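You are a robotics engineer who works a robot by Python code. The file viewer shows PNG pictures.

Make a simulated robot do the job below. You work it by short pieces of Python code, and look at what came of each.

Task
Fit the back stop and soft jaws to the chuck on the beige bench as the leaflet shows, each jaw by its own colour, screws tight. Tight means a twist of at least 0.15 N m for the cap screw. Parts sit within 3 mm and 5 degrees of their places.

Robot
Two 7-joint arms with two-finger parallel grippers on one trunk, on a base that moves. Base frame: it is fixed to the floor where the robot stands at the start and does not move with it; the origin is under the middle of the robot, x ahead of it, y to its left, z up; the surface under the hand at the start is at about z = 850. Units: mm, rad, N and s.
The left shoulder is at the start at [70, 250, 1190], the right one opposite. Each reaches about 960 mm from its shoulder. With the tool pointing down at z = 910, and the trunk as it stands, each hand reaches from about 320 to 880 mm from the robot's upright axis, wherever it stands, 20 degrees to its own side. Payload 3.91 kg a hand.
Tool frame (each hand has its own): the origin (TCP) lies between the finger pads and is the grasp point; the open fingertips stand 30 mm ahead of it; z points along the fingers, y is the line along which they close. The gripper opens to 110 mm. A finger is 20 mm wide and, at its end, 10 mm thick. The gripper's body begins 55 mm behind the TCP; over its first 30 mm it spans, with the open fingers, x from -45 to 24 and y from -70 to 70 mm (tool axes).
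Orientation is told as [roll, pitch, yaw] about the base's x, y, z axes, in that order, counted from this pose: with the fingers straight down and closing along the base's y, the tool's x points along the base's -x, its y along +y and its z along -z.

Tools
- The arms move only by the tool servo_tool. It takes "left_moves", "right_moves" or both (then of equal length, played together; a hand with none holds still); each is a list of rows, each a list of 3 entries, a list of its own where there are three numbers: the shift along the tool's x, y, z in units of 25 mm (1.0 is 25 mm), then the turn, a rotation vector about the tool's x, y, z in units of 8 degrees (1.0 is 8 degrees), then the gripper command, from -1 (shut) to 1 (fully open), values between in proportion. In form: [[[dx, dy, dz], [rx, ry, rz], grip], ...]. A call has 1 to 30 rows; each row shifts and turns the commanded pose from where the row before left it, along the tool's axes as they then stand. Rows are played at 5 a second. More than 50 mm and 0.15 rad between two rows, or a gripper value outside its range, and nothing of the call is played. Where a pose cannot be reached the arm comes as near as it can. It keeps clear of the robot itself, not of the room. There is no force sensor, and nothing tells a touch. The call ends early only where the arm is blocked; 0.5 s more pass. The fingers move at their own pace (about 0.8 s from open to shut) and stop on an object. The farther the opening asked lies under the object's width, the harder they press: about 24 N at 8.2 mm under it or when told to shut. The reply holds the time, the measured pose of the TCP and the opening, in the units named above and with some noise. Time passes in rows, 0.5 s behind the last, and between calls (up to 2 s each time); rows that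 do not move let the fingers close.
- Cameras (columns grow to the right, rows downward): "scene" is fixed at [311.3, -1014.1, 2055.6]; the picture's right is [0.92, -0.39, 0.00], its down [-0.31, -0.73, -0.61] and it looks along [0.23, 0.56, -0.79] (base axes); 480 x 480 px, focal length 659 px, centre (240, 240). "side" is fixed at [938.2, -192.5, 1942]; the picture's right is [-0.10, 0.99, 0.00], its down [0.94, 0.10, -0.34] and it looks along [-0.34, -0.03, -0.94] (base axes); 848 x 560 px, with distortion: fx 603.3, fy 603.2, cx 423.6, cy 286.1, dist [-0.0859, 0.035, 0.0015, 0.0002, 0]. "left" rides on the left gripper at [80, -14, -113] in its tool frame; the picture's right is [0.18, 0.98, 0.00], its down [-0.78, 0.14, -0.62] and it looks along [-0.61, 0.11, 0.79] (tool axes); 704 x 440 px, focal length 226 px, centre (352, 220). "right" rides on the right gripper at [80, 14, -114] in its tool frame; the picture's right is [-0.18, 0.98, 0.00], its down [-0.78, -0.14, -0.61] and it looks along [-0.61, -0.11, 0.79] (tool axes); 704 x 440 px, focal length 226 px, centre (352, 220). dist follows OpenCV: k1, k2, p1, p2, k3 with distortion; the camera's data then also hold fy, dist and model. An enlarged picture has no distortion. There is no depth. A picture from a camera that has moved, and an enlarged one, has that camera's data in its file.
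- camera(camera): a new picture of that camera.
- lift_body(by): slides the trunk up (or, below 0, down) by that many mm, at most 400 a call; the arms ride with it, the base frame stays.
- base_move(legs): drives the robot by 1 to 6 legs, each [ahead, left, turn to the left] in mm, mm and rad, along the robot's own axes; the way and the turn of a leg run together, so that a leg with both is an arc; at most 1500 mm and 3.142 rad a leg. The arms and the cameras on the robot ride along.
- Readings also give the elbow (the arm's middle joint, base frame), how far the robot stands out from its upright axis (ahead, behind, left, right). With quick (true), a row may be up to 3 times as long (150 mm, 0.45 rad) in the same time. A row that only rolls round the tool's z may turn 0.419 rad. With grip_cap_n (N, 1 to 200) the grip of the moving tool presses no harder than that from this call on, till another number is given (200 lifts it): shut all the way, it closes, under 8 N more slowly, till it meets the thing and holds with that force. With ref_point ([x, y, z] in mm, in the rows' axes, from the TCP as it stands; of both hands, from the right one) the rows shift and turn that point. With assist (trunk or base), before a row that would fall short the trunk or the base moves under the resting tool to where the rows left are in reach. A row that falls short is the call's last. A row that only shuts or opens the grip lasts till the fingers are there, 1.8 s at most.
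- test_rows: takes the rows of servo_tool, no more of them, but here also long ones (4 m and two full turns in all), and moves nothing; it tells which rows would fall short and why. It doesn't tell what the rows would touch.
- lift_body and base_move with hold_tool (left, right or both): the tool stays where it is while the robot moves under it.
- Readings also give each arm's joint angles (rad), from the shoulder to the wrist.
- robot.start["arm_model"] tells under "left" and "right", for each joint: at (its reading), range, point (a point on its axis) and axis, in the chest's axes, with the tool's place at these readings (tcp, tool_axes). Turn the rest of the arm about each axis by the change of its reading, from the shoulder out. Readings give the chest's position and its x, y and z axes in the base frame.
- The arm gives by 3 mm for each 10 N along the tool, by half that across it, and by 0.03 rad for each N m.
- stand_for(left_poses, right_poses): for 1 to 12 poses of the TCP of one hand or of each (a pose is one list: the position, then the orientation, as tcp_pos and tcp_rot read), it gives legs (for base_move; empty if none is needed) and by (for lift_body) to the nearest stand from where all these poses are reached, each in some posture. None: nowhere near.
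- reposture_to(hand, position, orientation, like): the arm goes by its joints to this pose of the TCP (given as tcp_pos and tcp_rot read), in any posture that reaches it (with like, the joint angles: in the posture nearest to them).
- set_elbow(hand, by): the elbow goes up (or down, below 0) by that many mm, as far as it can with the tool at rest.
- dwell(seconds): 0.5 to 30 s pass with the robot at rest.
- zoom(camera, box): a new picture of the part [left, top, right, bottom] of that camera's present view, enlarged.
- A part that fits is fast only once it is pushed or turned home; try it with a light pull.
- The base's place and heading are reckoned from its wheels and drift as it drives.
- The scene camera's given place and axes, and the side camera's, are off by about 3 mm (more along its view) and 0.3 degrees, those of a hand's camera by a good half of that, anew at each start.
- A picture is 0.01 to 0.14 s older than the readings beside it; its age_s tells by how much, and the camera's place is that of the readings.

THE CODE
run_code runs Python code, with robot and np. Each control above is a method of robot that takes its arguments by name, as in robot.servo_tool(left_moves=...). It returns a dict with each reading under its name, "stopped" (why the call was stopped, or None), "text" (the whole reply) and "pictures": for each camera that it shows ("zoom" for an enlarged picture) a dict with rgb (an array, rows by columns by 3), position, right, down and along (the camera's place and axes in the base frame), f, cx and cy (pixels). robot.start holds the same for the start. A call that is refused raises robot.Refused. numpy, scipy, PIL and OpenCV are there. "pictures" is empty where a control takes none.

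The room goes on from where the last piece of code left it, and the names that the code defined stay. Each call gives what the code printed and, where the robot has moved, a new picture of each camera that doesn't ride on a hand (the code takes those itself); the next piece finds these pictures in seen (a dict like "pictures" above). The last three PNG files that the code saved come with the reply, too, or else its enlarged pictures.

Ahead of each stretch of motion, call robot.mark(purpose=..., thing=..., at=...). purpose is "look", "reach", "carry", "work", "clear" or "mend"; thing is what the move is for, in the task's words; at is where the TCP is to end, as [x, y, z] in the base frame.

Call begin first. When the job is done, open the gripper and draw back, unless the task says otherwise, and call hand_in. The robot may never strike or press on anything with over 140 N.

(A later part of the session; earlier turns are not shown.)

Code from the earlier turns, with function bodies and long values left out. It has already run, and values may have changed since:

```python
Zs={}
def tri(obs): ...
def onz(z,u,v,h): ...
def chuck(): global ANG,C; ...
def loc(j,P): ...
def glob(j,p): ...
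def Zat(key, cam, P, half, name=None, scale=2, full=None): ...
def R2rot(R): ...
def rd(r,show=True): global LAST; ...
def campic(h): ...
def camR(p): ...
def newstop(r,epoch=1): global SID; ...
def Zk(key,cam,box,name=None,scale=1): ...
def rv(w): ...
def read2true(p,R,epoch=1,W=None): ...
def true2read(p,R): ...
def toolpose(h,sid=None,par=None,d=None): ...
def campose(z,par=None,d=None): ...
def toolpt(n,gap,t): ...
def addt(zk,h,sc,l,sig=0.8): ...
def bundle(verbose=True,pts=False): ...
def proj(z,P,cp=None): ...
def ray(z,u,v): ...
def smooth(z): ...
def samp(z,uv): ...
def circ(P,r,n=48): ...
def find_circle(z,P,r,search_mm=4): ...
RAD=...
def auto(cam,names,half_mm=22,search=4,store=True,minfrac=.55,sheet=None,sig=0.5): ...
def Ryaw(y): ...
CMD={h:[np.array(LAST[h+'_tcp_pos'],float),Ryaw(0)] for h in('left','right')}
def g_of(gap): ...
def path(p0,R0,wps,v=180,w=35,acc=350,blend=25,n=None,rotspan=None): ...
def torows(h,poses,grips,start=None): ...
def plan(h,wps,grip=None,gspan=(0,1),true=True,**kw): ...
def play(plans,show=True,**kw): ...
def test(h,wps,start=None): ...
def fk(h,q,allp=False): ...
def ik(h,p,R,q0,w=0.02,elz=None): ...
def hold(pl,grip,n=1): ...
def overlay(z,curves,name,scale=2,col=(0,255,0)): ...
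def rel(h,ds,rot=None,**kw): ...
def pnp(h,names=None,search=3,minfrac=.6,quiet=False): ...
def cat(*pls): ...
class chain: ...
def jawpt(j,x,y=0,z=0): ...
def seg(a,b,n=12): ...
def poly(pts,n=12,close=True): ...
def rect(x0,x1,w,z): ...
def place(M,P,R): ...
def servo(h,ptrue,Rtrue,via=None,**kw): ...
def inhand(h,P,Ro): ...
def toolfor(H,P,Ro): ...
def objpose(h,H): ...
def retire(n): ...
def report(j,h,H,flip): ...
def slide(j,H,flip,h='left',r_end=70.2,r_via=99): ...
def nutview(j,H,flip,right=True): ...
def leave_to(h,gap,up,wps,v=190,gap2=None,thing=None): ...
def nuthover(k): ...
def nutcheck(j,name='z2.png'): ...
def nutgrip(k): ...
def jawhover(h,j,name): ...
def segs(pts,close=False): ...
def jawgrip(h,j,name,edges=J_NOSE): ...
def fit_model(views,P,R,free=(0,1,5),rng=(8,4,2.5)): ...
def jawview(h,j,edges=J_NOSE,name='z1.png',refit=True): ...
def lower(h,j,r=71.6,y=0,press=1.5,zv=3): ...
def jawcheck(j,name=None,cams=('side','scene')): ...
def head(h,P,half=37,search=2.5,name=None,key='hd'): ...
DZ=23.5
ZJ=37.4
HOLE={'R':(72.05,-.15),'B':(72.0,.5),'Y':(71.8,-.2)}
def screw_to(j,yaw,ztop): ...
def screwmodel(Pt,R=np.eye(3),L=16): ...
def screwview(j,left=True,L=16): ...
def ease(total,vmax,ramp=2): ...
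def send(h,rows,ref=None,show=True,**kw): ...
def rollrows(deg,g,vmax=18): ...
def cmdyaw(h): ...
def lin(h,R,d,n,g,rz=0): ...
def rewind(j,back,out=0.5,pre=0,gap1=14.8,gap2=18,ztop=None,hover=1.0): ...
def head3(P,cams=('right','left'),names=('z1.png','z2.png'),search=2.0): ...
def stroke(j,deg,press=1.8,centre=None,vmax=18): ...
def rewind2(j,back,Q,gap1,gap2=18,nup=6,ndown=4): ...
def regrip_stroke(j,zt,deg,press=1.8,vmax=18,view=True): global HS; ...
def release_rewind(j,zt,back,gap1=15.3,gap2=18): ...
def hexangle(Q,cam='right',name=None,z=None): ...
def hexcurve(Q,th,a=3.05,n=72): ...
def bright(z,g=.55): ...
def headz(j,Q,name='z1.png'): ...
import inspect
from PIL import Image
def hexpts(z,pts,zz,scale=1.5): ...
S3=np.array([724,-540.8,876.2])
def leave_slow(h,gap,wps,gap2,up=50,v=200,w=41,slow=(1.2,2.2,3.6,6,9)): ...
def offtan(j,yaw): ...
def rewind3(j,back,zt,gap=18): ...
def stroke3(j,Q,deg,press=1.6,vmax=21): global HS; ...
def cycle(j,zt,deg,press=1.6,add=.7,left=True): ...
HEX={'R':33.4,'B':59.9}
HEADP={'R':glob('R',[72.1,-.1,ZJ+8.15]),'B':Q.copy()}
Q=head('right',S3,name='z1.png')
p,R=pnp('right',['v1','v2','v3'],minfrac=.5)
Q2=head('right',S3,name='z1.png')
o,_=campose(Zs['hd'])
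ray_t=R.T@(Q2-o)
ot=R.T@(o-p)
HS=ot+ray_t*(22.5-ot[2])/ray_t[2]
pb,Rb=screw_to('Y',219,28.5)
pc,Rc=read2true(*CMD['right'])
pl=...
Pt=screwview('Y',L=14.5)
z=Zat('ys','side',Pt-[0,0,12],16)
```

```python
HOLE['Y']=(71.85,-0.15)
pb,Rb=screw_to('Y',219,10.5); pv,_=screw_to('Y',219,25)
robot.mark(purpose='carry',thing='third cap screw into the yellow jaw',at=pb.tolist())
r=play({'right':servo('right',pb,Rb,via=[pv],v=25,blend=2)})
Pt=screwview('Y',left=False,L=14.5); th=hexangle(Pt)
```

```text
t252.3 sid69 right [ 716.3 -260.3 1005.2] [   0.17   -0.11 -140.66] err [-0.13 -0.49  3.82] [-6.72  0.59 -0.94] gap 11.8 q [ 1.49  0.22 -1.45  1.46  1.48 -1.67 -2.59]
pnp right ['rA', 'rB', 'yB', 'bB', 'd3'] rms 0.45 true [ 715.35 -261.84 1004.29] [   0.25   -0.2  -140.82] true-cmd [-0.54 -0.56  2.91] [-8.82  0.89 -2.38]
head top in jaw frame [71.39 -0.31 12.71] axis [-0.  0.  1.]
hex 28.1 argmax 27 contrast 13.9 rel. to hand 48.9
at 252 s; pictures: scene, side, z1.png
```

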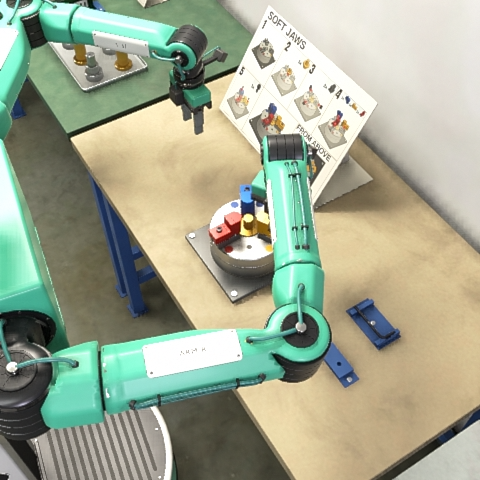

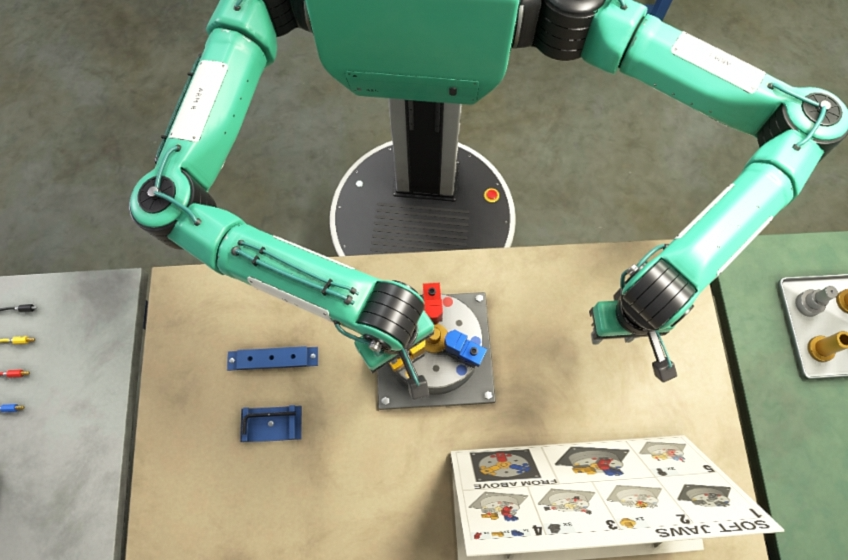

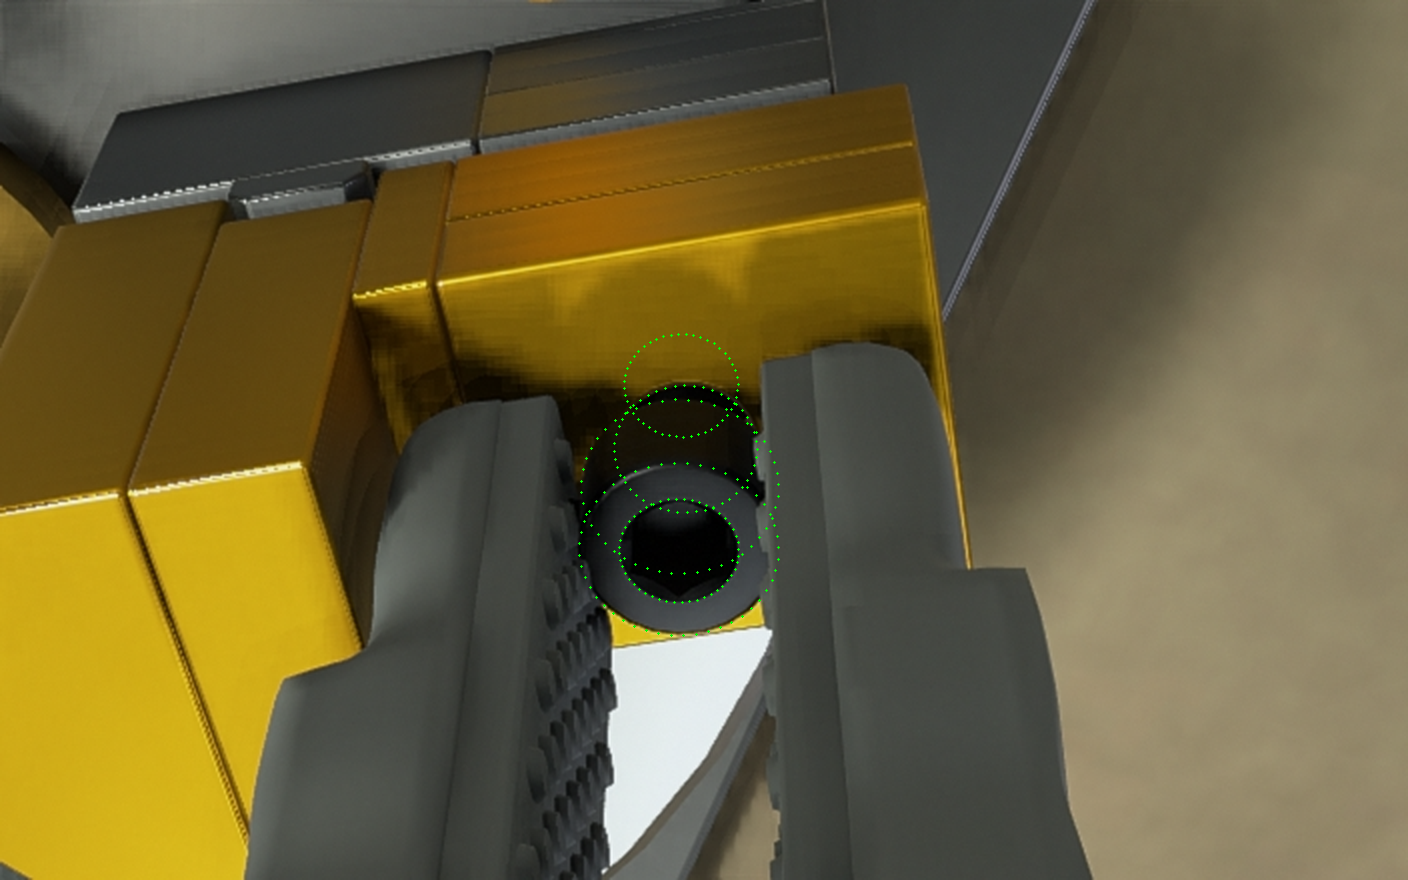

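```python
z=Zs['sv']; p,R=toolpose('right'); o,Rc_=campose(z)
def intool(z,u,v,x=10):
    P=onz(z,u/2,v/2,900.); ot=R.T@(o-p); d=R.T@(P-o); return ot+d*(x-ot[0])/d[0]
for nm,(u,v) in dict(tipR=(765,365),tipR2=(812,352),shR_in=(970,568),shR_out=(1027,570),shR_near=(950,572),tipL=(548,398),shL_in=(358,652),shL_out=(285,678)).items():
    print(nm,[np.round(intool(z,u,v,x),1) for x in(10,8,6)])
print('wall top in tool z',p[2]-(C[2]+ZJ+21.9))
z=Zat('fs','right',p+R@np.array([5,-18,12]),18); overlay(bright(z),[],'z1.png')
```

```text
tipR [array([10. ,  6.9, 28.9]), array([ 8. ,  6.7, 32.9]), array([ 6. ,  6.5, 36.9])]
tipR2 [array([10. ,  9.9, 29.7]), array([ 8. ,  9.8, 33.7]), array([ 6. ,  9.6, 37.7])]
shR_in [array([10. , 17.5,  1.4]), array([ 8. , 17.6,  4.7]), array([ 6. , 17.6,  7.9])]
shR_out [array([10. , 20.5,  0.4]), array([ 8. , 20.6,  3.6]), array([ 6. , 20.8,  6.8])]
shR_near [array([10. , 16.4,  1.3]), array([ 8. , 16.5,  4.6]), array([ 6. , 16.5,  7.8])]
tipL [array([10. , -7. , 29.1]), array([ 8. , -7.7, 33.1]), array([ 6. , -8.3, 37.1])]
shL_in [array([ 10. , -16.5,   2.2]), array([  8. , -17.4,   5.5]), array([  6. , -18.3,   8.7])]
shL_out [array([ 10. , -20.5,   0.6]), array([  8. , -21.5,   3.8]), array([  6. , -22.5,   7.1])]
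wall top in tool z 13.314475888574407
at 252 s; pictures: z1.png
```

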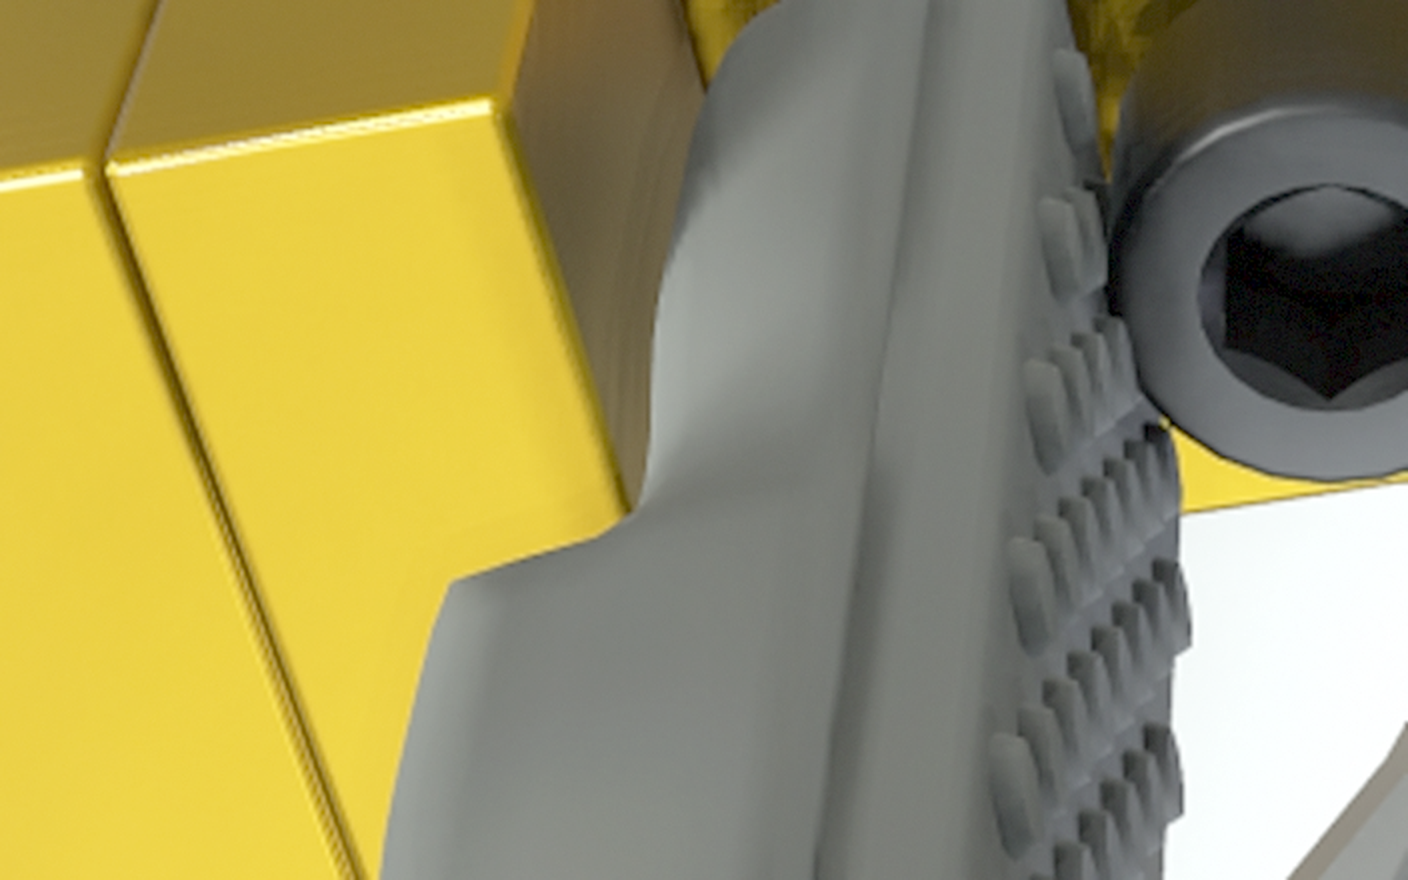

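```python
robot.mark(purpose='work',thing='cap screw of the yellow jaw',at=(pb+[0,0,1]).tolist())
r=send('right',rollrows(294,-1,20),ref=[HS[0],0,0])
Pt=screwview('Y',left=False,L=14.5); th=hexangle(Pt)
Q=head('right',Pt); print(loc('Y',Q))
z=Zat('ys','side',Pt-[0,0,4],14); overlay(z,screwmodel(Q,np.eye(3),14.5)[:3]+[circ(glob('Y',[*HOLE['Y'],ZJ]),4.8)],'z3.png',1.5)
```

```text
t256.1 sid70 right [ 718.  -260.8 1003.4] [ -0.06   0.06 -74.83] err [ 0.23 -0.56  2.02] [-2.43  2.18 -3.85] gap 11.8 q [ 1.38  0.2  -1.29  1.46  1.34 -1.78  2.51]
pnp right ['rB', 'yB', 'd1', 'd3'] rms 0.24 true [ 717.17 -262.57 1003.04] [ -0.02   0.   -74.87] true-cmd [-0.06 -0.87  1.66] [-3.18  1.25 -3.29]
head top in jaw frame [71.85 -0.11 11.46] axis [0. 0. 1.]
hex 34.8 argmax 35 contrast 16.8 rel. to hand 49.7
head fit 0.48 -0.14
[72.04 -0.12 48.86]
at 256 s; pictures: scene, side, z1.png, z3.png
```

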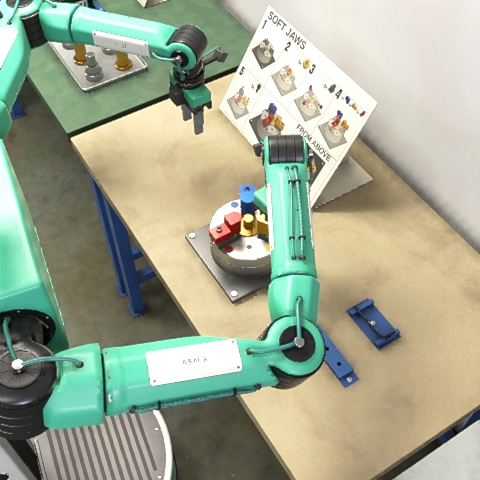

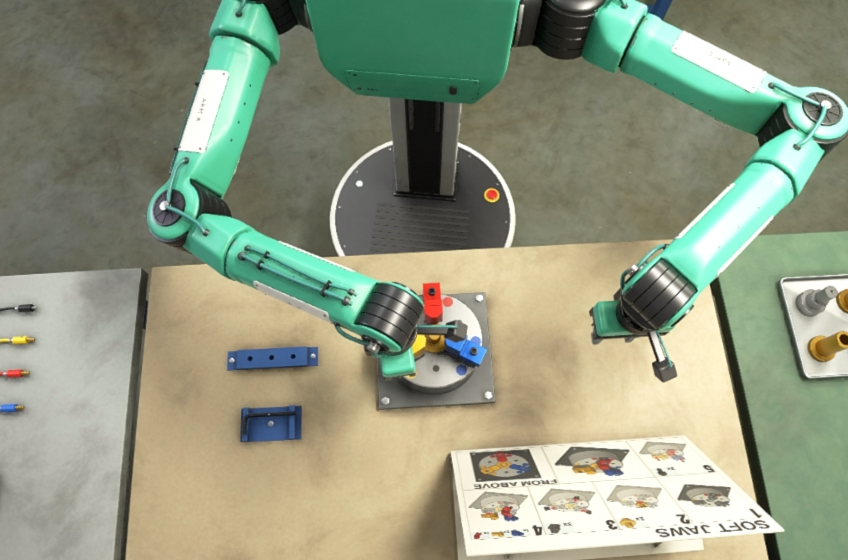

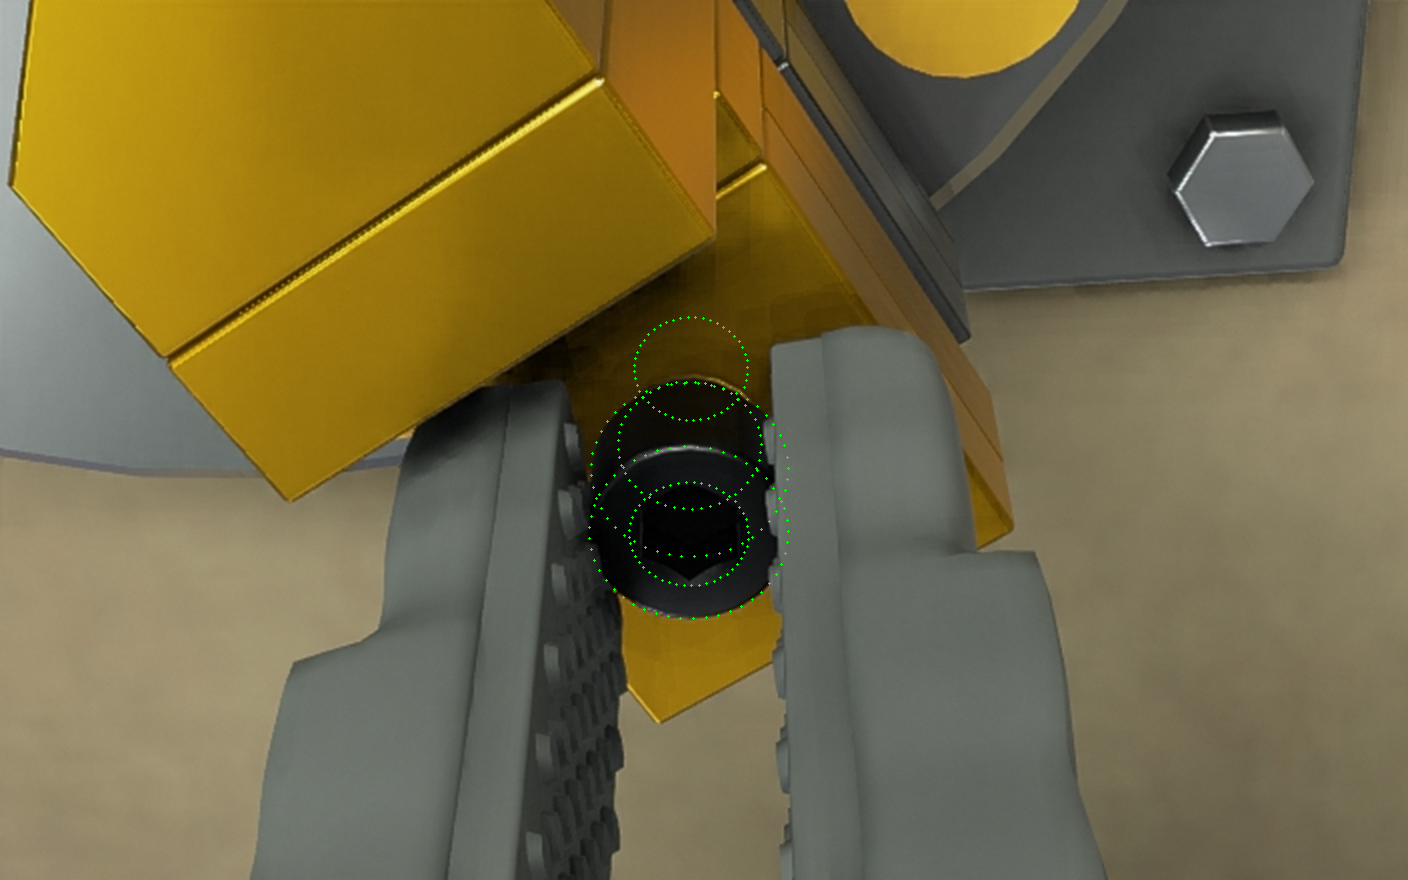

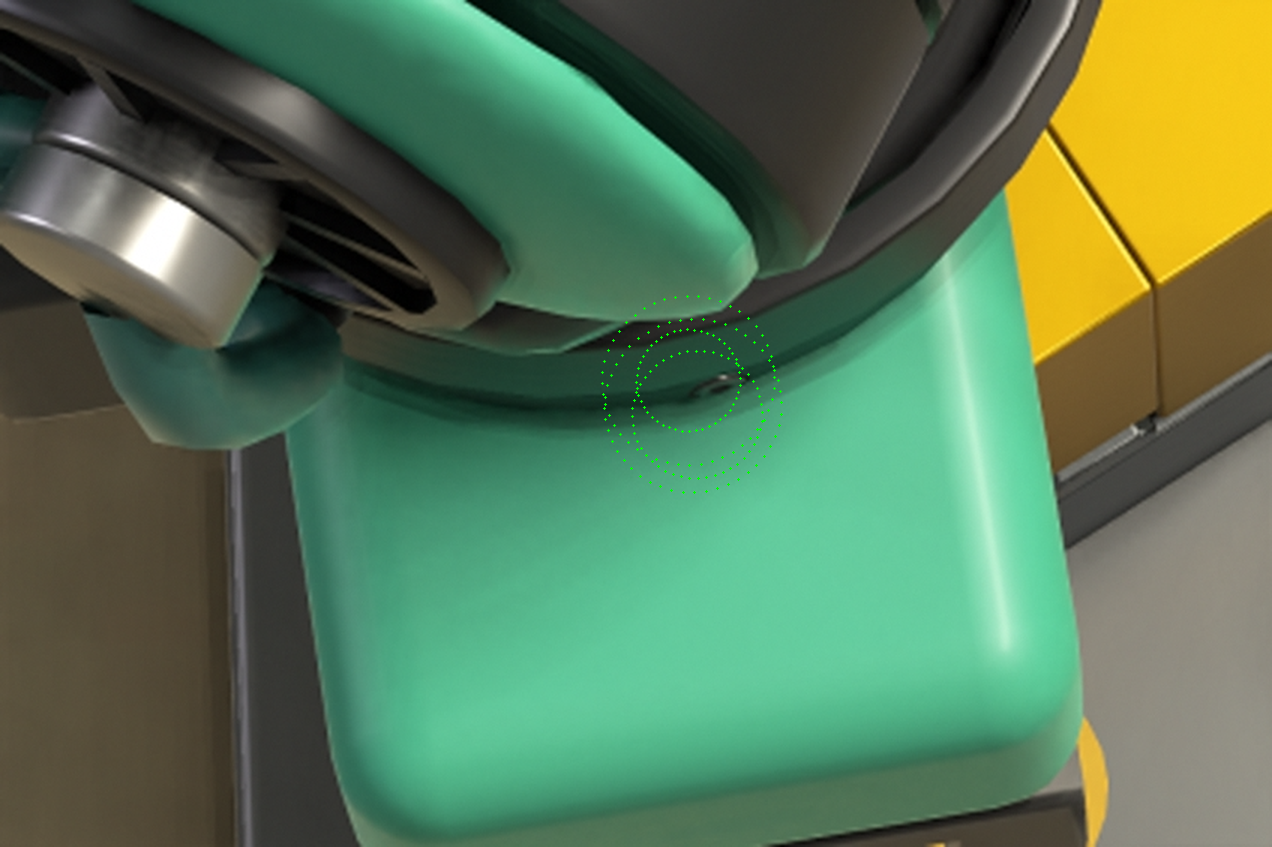

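```python
def rayof(Q,key='hd'):
    o,_=campose(Zs[key]); return o,(Q-o)/np.linalg.norm(Q-o)
def meet(rs):
    A=sum(np.eye(3)-np.outer(d,d) for o,d in rs); b=sum((np.eye(3)-np.outer(d,d))@o for o,d in rs); return np.linalg.solve(A,b)
ra=rayof(Q)
rewind3('Y',228,11.4+.4)
Q=head('right',glob('Y',[*HOLE['Y'],ZJ+11.4]),name='z1.png'); rb=rayof(Q); Qz=meet([ra,rb]); print('head',loc('Y',Qz)-[0,0,ZJ],loc('Y',Q)); th=hexangle(Qz)
```

```text
t260.0 sid71 right [ 716.6 -260.2 1004. ] [ -0.23  -0.06 153.09] err [-0.72 -1.1   0.13] [ 0.9   0.04 -5.21] gap 17.8 q [ 1.46  0.22 -1.42  1.46  1.45 -1.68 -1.45]
pnp right ['yA', 'yB', 'bB', 'd3'] rms 0.21 true [ 716.13 -261.69 1004.04] [ -0.17  -0.05 152.98] true-cmd [-0.66 -1.13  0.17] [-0.    0.38 -6.  ]
head fit 0.81 -0.07
head [71.98 -0.18 11.57] [71.85 -0.3  48.8 ]
hex 34.9 argmax 36 contrast 14.6 rel. to hand 1.9
at 260 s; pictures: scene, side, z1.png
```

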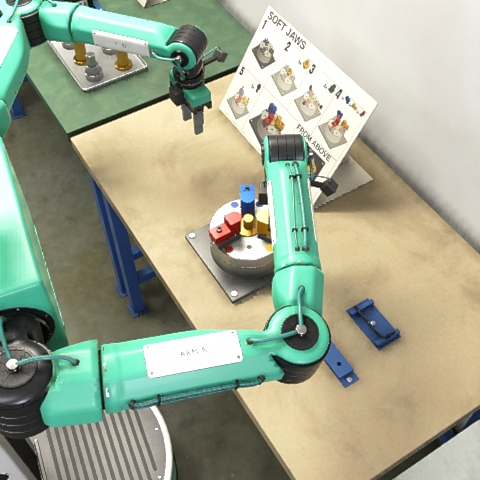

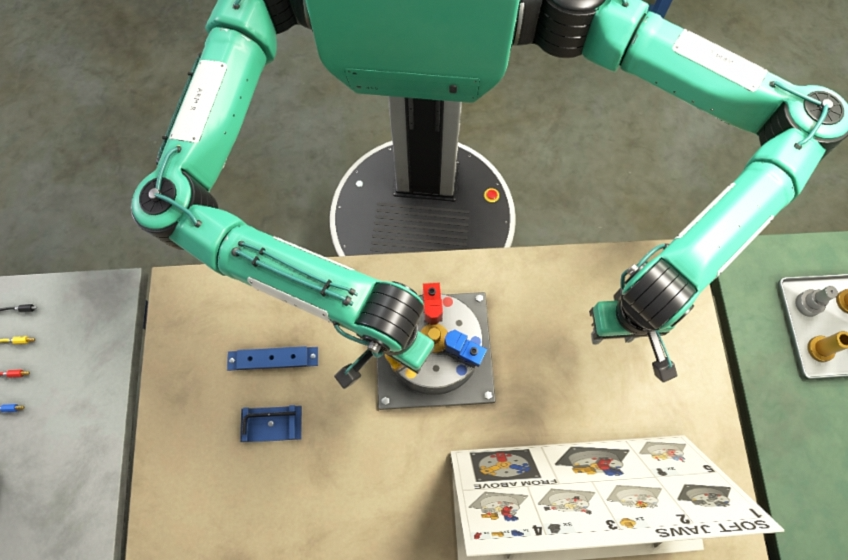

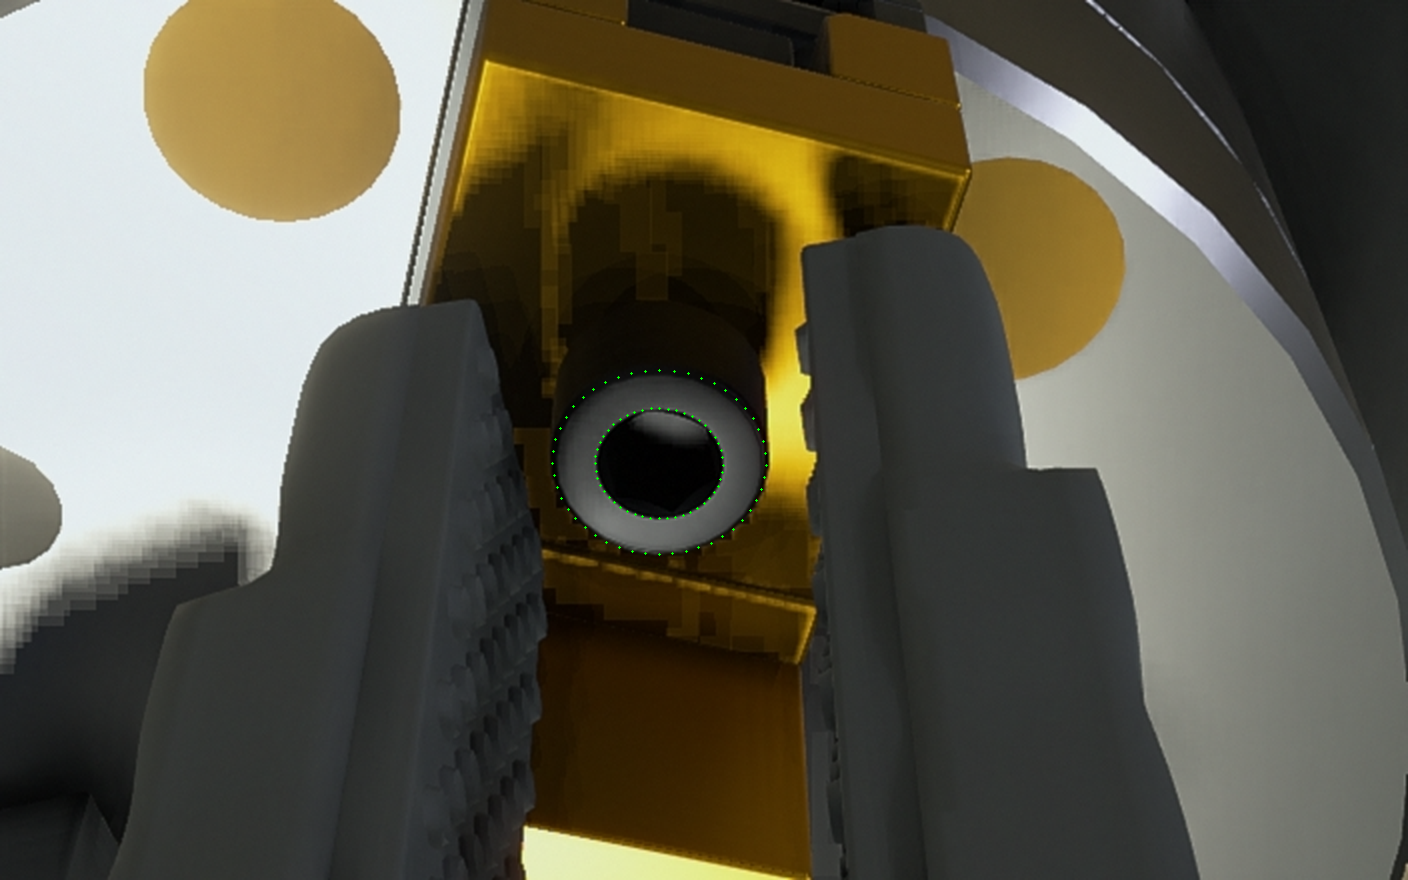

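```python
def cycleY(Qz,deg=229,press=1.3,add=.4,back=True):
    j='Y'; Pt=stroke3(j,Qz,deg,press)
    Q=head('right',Pt); ra=rayof(Q); th=hexangle(Pt); zt=loc(j,Pt)[2]-ZJ
    if not back: return Q
    rewind3(j,deg,max(zt,8.2)+add)
    Q=head('right',glob(j,[*HOLE[j],ZJ+zt]),name='z1.png'); Qn=meet([ra,rayof(Q)]); print('HEAD',loc(j,Qn)-[0,0,ZJ]); th=hexangle(Qn)
    assert np.linalg.norm(loc(j,Qn)[:2]-HOLE[j])<1.5 and abs(Qn[2]-Pt[2])<1
    return Qn
robot.mark(purpose='work',thing='cap screw of the yellow jaw',at=(Qz+[0,0,DZ-1]).tolist())
Qz=cycleY(Qz)
if loc('Y',Qz)[2]-ZJ<11.2: Qz=cycleY(Qz)
```

```text
in tool [ 0.52 -0.42 23.4 ]
t263.8 sid72 right [ 717.4 -260.1 1003.6] [  0.     0.06 -75.8 ] err [-0.57 -1.15  1.03] [-2.16  1.2  -3.4 ] gap 11.3 q [ 1.35  0.19 -1.27  1.46  1.32 -1.79  2.53]
pnp right ['rB', 'yB', 'd1', 'd3'] rms 0.24 true [ 716.88 -261.5  1003.24] [  0.06   0.   -75.92] true-cmd [-0.55 -1.08  0.67] [-2.84 -0.09 -4.2 ]
head by hand [72.06 -0.1  10.77]
head fit 0.67 -0.02
hex 45.6 argmax 45 contrast 8.0 rel. to hand 1.6
t268.1 sid73 right [ 718.1 -261.4 1004.6] [ -0.23   0.   153.27] err [ 0.29 -2.52  1.35] [ 0.45 -0.85 -2.21] gap 17.8 q [ 1.49  0.22 -1.46  1.46  1.48 -1.65 -1.45]
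pnp right ['yA', 'yB', 'bB', 'd3'] rms 0.17 true [ 716.99 -262.09 1004.03] [ -0.18   0.   153.16] true-cmd [-0.29 -1.74  0.78] [-0.33 -0.47 -2.79]
head fit 0.85 -0.07
HEAD [71.77 -0.12 10.11]
hex 46.2 argmax 47 contrast 15.1 rel. to hand 13.1
in tool [-0.61 -0.51 24.84]
t271.9 sid74 right [ 716.5 -259.4 1002.6] [  0.17  -0.17 -75.86] err [-0.99 -1.26  0.65] [-5.29 -2.7  -4.41] gap 11.8 q [ 1.38  0.19 -1.3   1.45  1.34 -1.77  2.53]
pnp right ['rB', 'yB', 'd1', 'd3'] rms 0.15 true [ 716.76 -260.69 1003.11] [  0.19  -0.18 -75.84] true-cmd [-0.2  -1.08  1.16] [-5.4  -3.   -2.79]
head by hand [71.44  0.33  9.19]
head fit 0.65 -0.07
hex 56.6 argmax 56 contrast 7.5 rel. to hand 12.5
t276.1 sid75 right [ 717.6 -259.4 1001.1] [  0.23   0.06 153.04] err [ 0.15 -0.52 -0.57] [-7.15  1.86 -6.21] gap 17.9 q [ 1.46  0.21 -1.44  1.45  1.45 -1.67 -1.44]
pnp right ['yA', 'yB', 'bB', 'd3'] rms 0.12 true [ 716.17 -261.05 1002.29] [  0.25   0.05 152.95] true-cmd [-0.75 -0.7   0.63] [-7.44  2.09 -6.51]
head fit 0.83 -0.05
HEAD [71.68  0.09  9.41]
hex 56.3 argmax 56 contrast 15.2 rel. to hand 23.3
at 276 s; pictures: scene, side, z1.png
```

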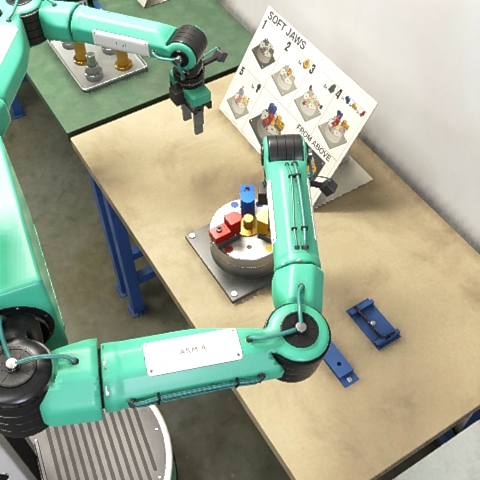

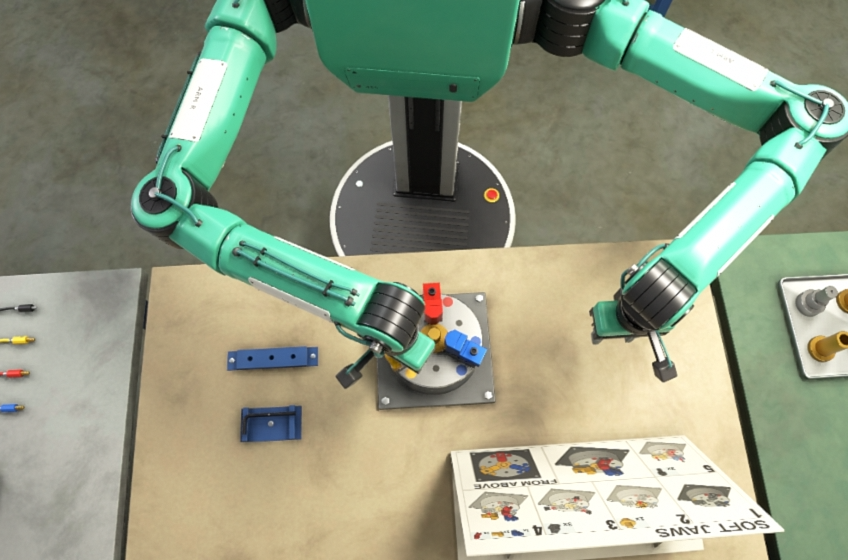

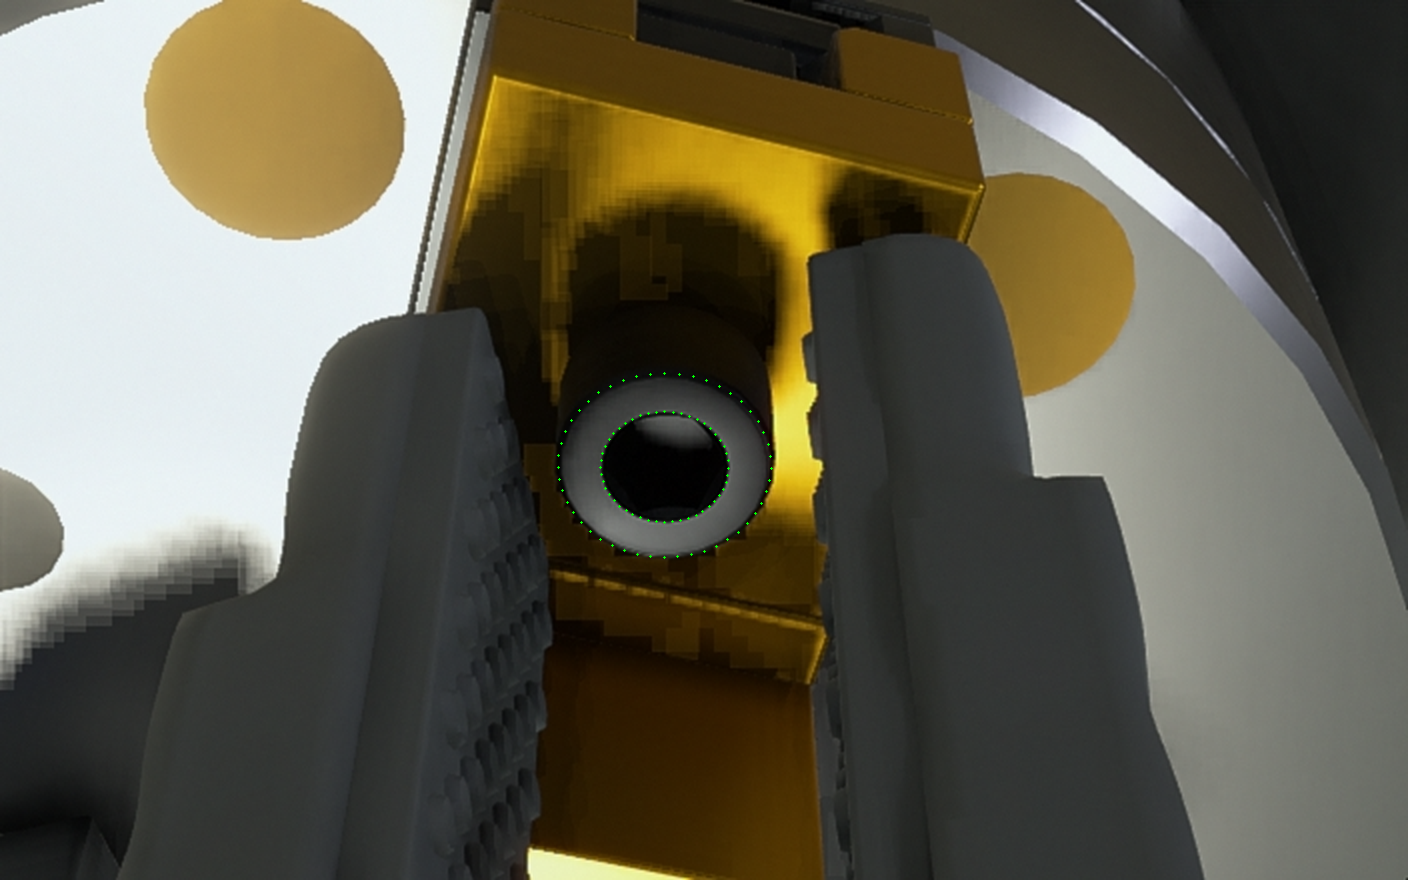

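```python
def relhex(th): return (th-np.degrees(R2rot(toolpose('right')[1])[2]))%60
def untilslip(Qz,th,nmax,deg=229):
    j='Y'
    for k in range(nmax):
        r0=relhex(th); zt0=loc(j,Qz)[2]-ZJ
        Pt=stroke3(j,Qz,deg,1.2 if zt0>8.9 else .5)
        Q=head('right',Pt); ra=rayof(Q); th=hexangle(Q,name='z2.png'); zt=max(loc(j,Pt)[2]-ZJ,8.2)
        slip=(relhex(th)-r0+4)%60-4; print('SLIP',round(slip,1))
        if slip>5 or k==nmax-1: return Q,th,slip
        rewind3(j,deg,zt+.5)
        Q=head('right',glob(j,[*HOLE[j],ZJ+zt]),name='z1.png'); Qz=meet([ra,rayof(Q)]); print('HEAD',loc(j,Qz)-[0,0,ZJ]); th=hexangle(Qz)
        assert np.linalg.norm(loc(j,Qz)[:2]-HOLE[j])<1.5 and abs(Qz[2]-Pt[2])<1.2
Q,th,slip=untilslip(Qz,56.3,3)
```

```text
in tool [ 0.57 -0.37 23.8 ]
t280.3 sid76 right [ 717.1 -260.4 1001.7] [  0.23   0.17 -76.03] err [-1.03 -1.6   1.23] [ 0.76 -2.19 -7.41] gap 12.4 q [ 1.33  0.19 -1.25  1.45  1.3  -1.8   2.52]
pnp right ['rB', 'yB', 'd1', 'd3'] rms 0.13 true [ 716.97 -261.4  1001.29] [  0.23   0.16 -75.94] true-cmd [-0.63 -1.13  0.83] [ 0.51 -2.27 -4.55]
head by hand [72.01  0.11  8.42]
head fit 0.5 -0.07
hex 7.0 argmax 7 contrast 10.0 rel. to hand 23.0
SLIP -0.4
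t284.6 sid77 right [ 718.  -259.8 1001.7] [  0.23   0.23 153.21] err [ 0.12 -0.97  0.71] [-8.5  -0.83 -3.22] gap 18.3 q [ 1.49  0.21 -1.46  1.45  1.48 -1.66 -1.45]
pnp right ['yA', 'yB', 'bB', 'd3'] rms 0.12 true [ 716.81 -261.52 1001.97] [  0.26   0.23 153.11] true-cmd [-0.54 -1.22  0.98] [-8.92 -0.6  -3.75]
head fit 0.88 -0.06
HEAD [71.84  0.15  9.06]
hex 6.6 argmax 6 contrast 14.6 rel. to hand 33.5
in tool [-0.11 -0.49 23.83]
t288.4 sid78 right [ 717.4 -259.9 1000.2] [  0.    -0.06 -75.97] err [-0.6  -1.56  0.41] [-4.09  0.71 -6.4 ] gap 12.2 q [ 1.34  0.19 -1.26  1.45  1.31 -1.8   2.52]
pnp right ['rB', 'yB', 'd1', 'd3'] rms 0.14 true [ 717.22 -261.36 1001.14] [ -0.03  -0.01 -75.91] true-cmd [-0.24 -1.56  1.35] [-3.45  1.46 -3.92]
head by hand [72.15  0.21  8.23]
head fit 0.65 -0.05
hex 18.2 argmax 19 contrast 9.8 rel. to hand 34.1
SLIP 0.6
t292.3 sid79 right [ 716.8 -258.5 1000.8] [  0.23   0.   153.55] err [-0.69 -0.09 -0.01] [-6.71  2.73  2.79] gap 18.1 q [ 1.48  0.21 -1.46  1.45  1.47 -1.66 -1.45]
pnp right ['yA', 'yB', 'bB', 'd3'] rms 0.13 true [ 716.47 -259.85 1001.18] [  0.26   0.01 153.39] true-cmd [-0.48  0.02  0.37] [-7.25  2.83  1.32]
head fit 0.85 -0.07
HEAD [71.86  0.23  8.2 ]
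hex 18.9 argmax 20 contrast 15.2 rel. to hand 45.5
in tool [ 1.08  0.78 23.91]
t295.9 sid80 right [ 717.1 -260.5 1001.3] [  0.    -0.11 -75.63] err [-1.01 -0.91  1.  ] [-5.07  0.45 -0.41] gap 11.5 q [ 1.37  0.19 -1.29  1.45  1.34 -1.77  2.53]
pnp right ['rB', 'yB', 'd1', 'd3'] rms 0.07 true [ 717.08 -261.87 1001.15] [  0.01  -0.12 -75.69] true-cmd [-0.49 -0.82  0.84] [-5.05  0.21 -0.11]
head by hand [72.51 -0.22  8.17]
head fit 0.67 -0.08
hex 43.6 argmax 43 contrast 10.7 rel. to hand 59.3
SLIP 13.7
at 296 s; pictures: scene, side, z1.png, z2.png
```

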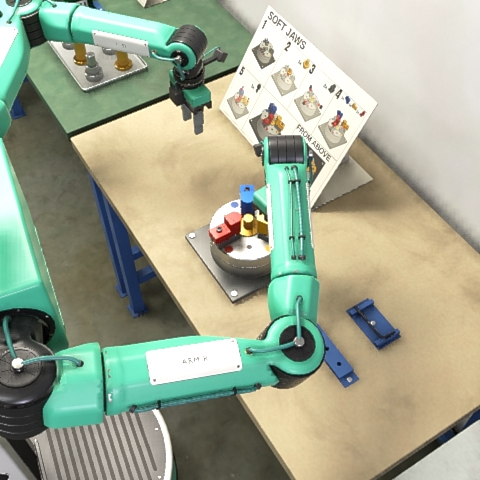

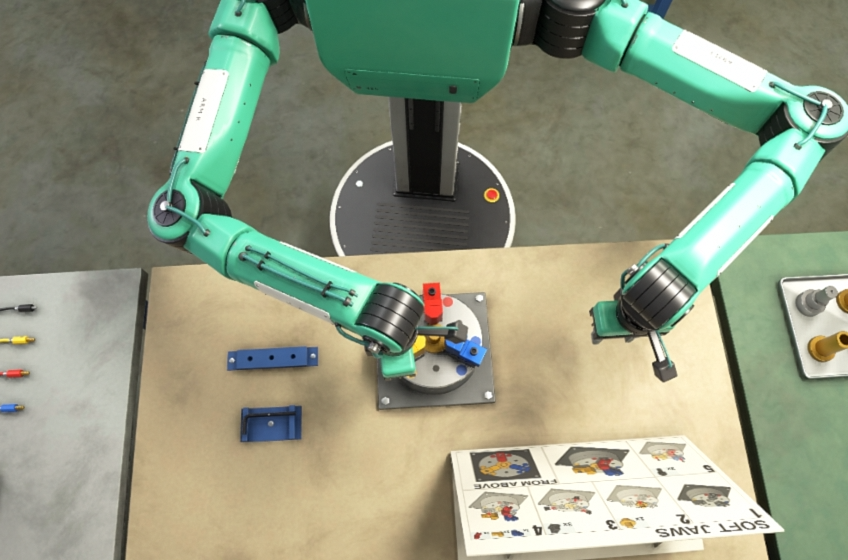

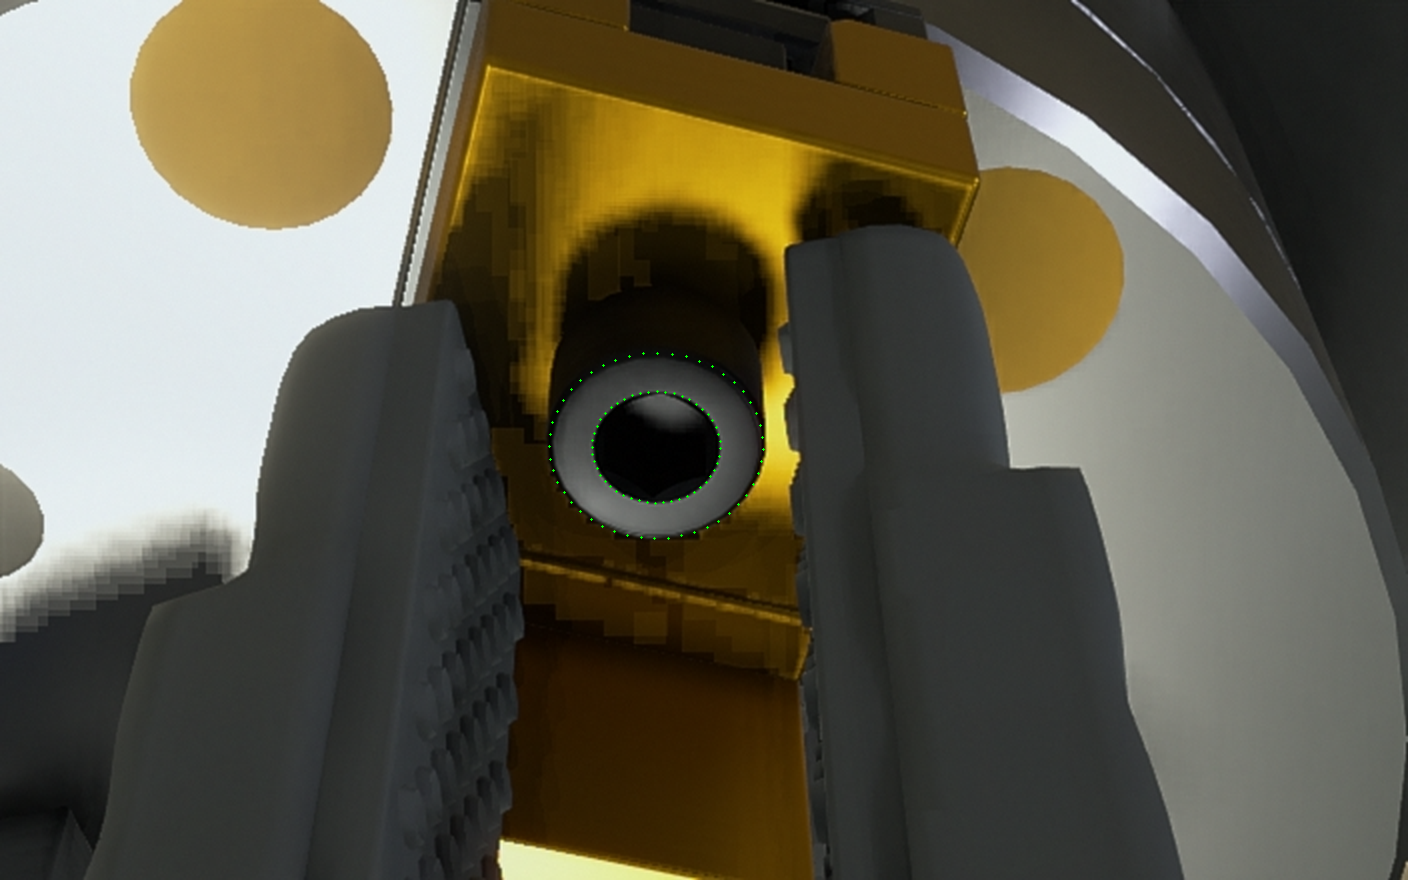

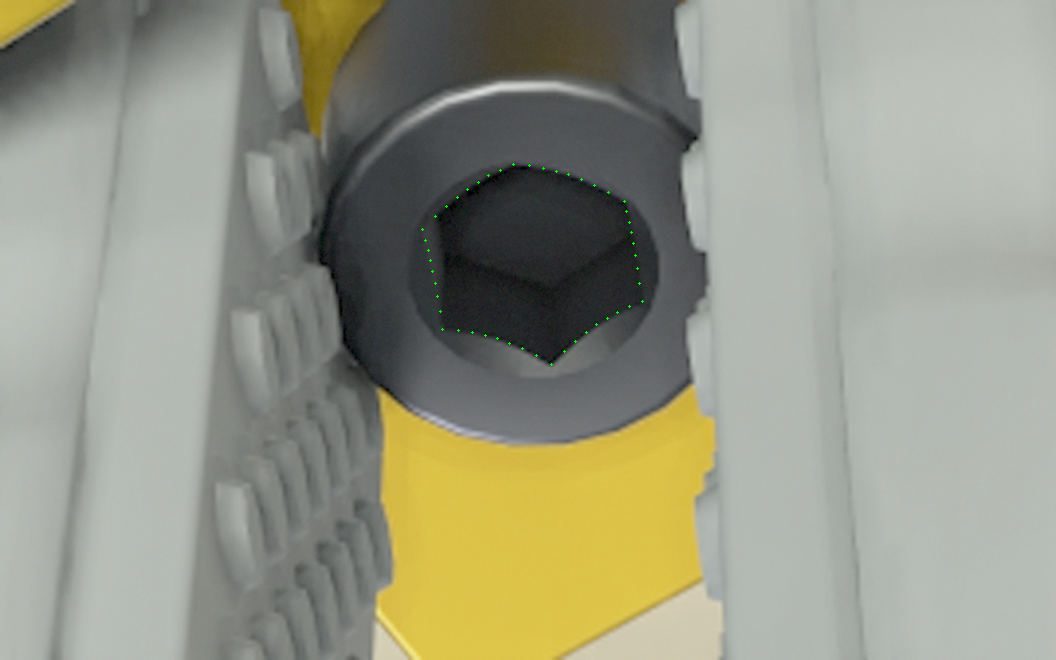

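```python
HEX['Y']=43.6; HEADP['Y']=Q.copy(); print({j:loc(j,HEADP[j]) for j in HEADP})
K0=np.array([826,-487,868.])
z=Zat('key_side','side',K0,24,'z1.png',2); 
z=Zat('key_scene','scene',K0,30,'z2.png',2.5)
z=Zs['r2_key']; Image.fromarray(bright(z)['rgb']).resize((1408,880),Image.LANCZOS).save('z3.png')
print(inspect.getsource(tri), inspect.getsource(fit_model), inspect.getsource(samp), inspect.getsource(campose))
```

```text
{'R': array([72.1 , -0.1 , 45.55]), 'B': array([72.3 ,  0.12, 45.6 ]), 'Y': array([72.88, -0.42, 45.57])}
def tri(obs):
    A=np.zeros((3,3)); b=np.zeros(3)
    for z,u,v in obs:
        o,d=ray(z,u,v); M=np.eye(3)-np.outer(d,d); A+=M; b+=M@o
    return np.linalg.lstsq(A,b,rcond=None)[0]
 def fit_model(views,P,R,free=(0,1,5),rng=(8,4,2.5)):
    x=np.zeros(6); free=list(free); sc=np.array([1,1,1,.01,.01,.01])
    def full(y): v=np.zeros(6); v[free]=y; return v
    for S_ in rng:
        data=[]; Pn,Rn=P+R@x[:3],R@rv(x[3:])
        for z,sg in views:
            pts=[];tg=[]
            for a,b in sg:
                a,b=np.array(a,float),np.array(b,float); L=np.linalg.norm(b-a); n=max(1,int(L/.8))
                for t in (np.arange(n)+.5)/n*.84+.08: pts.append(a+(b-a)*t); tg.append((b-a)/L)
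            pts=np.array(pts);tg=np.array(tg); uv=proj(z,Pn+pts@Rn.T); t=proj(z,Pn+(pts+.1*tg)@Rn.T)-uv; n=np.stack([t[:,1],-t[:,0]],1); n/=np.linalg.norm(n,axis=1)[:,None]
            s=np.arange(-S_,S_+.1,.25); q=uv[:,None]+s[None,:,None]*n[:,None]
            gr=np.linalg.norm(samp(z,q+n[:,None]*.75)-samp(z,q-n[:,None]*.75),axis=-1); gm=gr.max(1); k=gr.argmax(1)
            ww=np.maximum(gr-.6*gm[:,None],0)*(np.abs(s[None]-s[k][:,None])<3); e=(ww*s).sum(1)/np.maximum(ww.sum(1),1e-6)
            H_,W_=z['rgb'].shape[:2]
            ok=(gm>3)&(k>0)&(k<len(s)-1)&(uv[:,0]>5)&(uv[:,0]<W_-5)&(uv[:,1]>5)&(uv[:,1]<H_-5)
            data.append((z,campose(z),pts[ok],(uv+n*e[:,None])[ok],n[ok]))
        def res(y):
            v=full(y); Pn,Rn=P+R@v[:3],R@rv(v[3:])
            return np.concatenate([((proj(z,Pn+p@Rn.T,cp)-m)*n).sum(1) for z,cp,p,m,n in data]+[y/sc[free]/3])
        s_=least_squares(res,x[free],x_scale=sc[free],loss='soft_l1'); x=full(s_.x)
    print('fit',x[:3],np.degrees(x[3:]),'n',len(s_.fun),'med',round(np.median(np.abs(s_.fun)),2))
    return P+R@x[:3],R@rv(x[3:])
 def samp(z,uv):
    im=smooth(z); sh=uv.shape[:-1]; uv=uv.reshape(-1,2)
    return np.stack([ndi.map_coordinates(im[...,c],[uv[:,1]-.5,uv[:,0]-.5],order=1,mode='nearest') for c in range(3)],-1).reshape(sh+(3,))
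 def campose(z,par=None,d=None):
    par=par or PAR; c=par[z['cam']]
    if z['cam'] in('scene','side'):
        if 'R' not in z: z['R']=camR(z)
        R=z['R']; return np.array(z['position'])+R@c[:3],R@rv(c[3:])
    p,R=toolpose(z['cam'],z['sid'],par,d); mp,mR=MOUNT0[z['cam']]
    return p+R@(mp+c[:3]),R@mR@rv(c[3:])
at 296 s; pictures: z1.png, z2.png, z3.png
```

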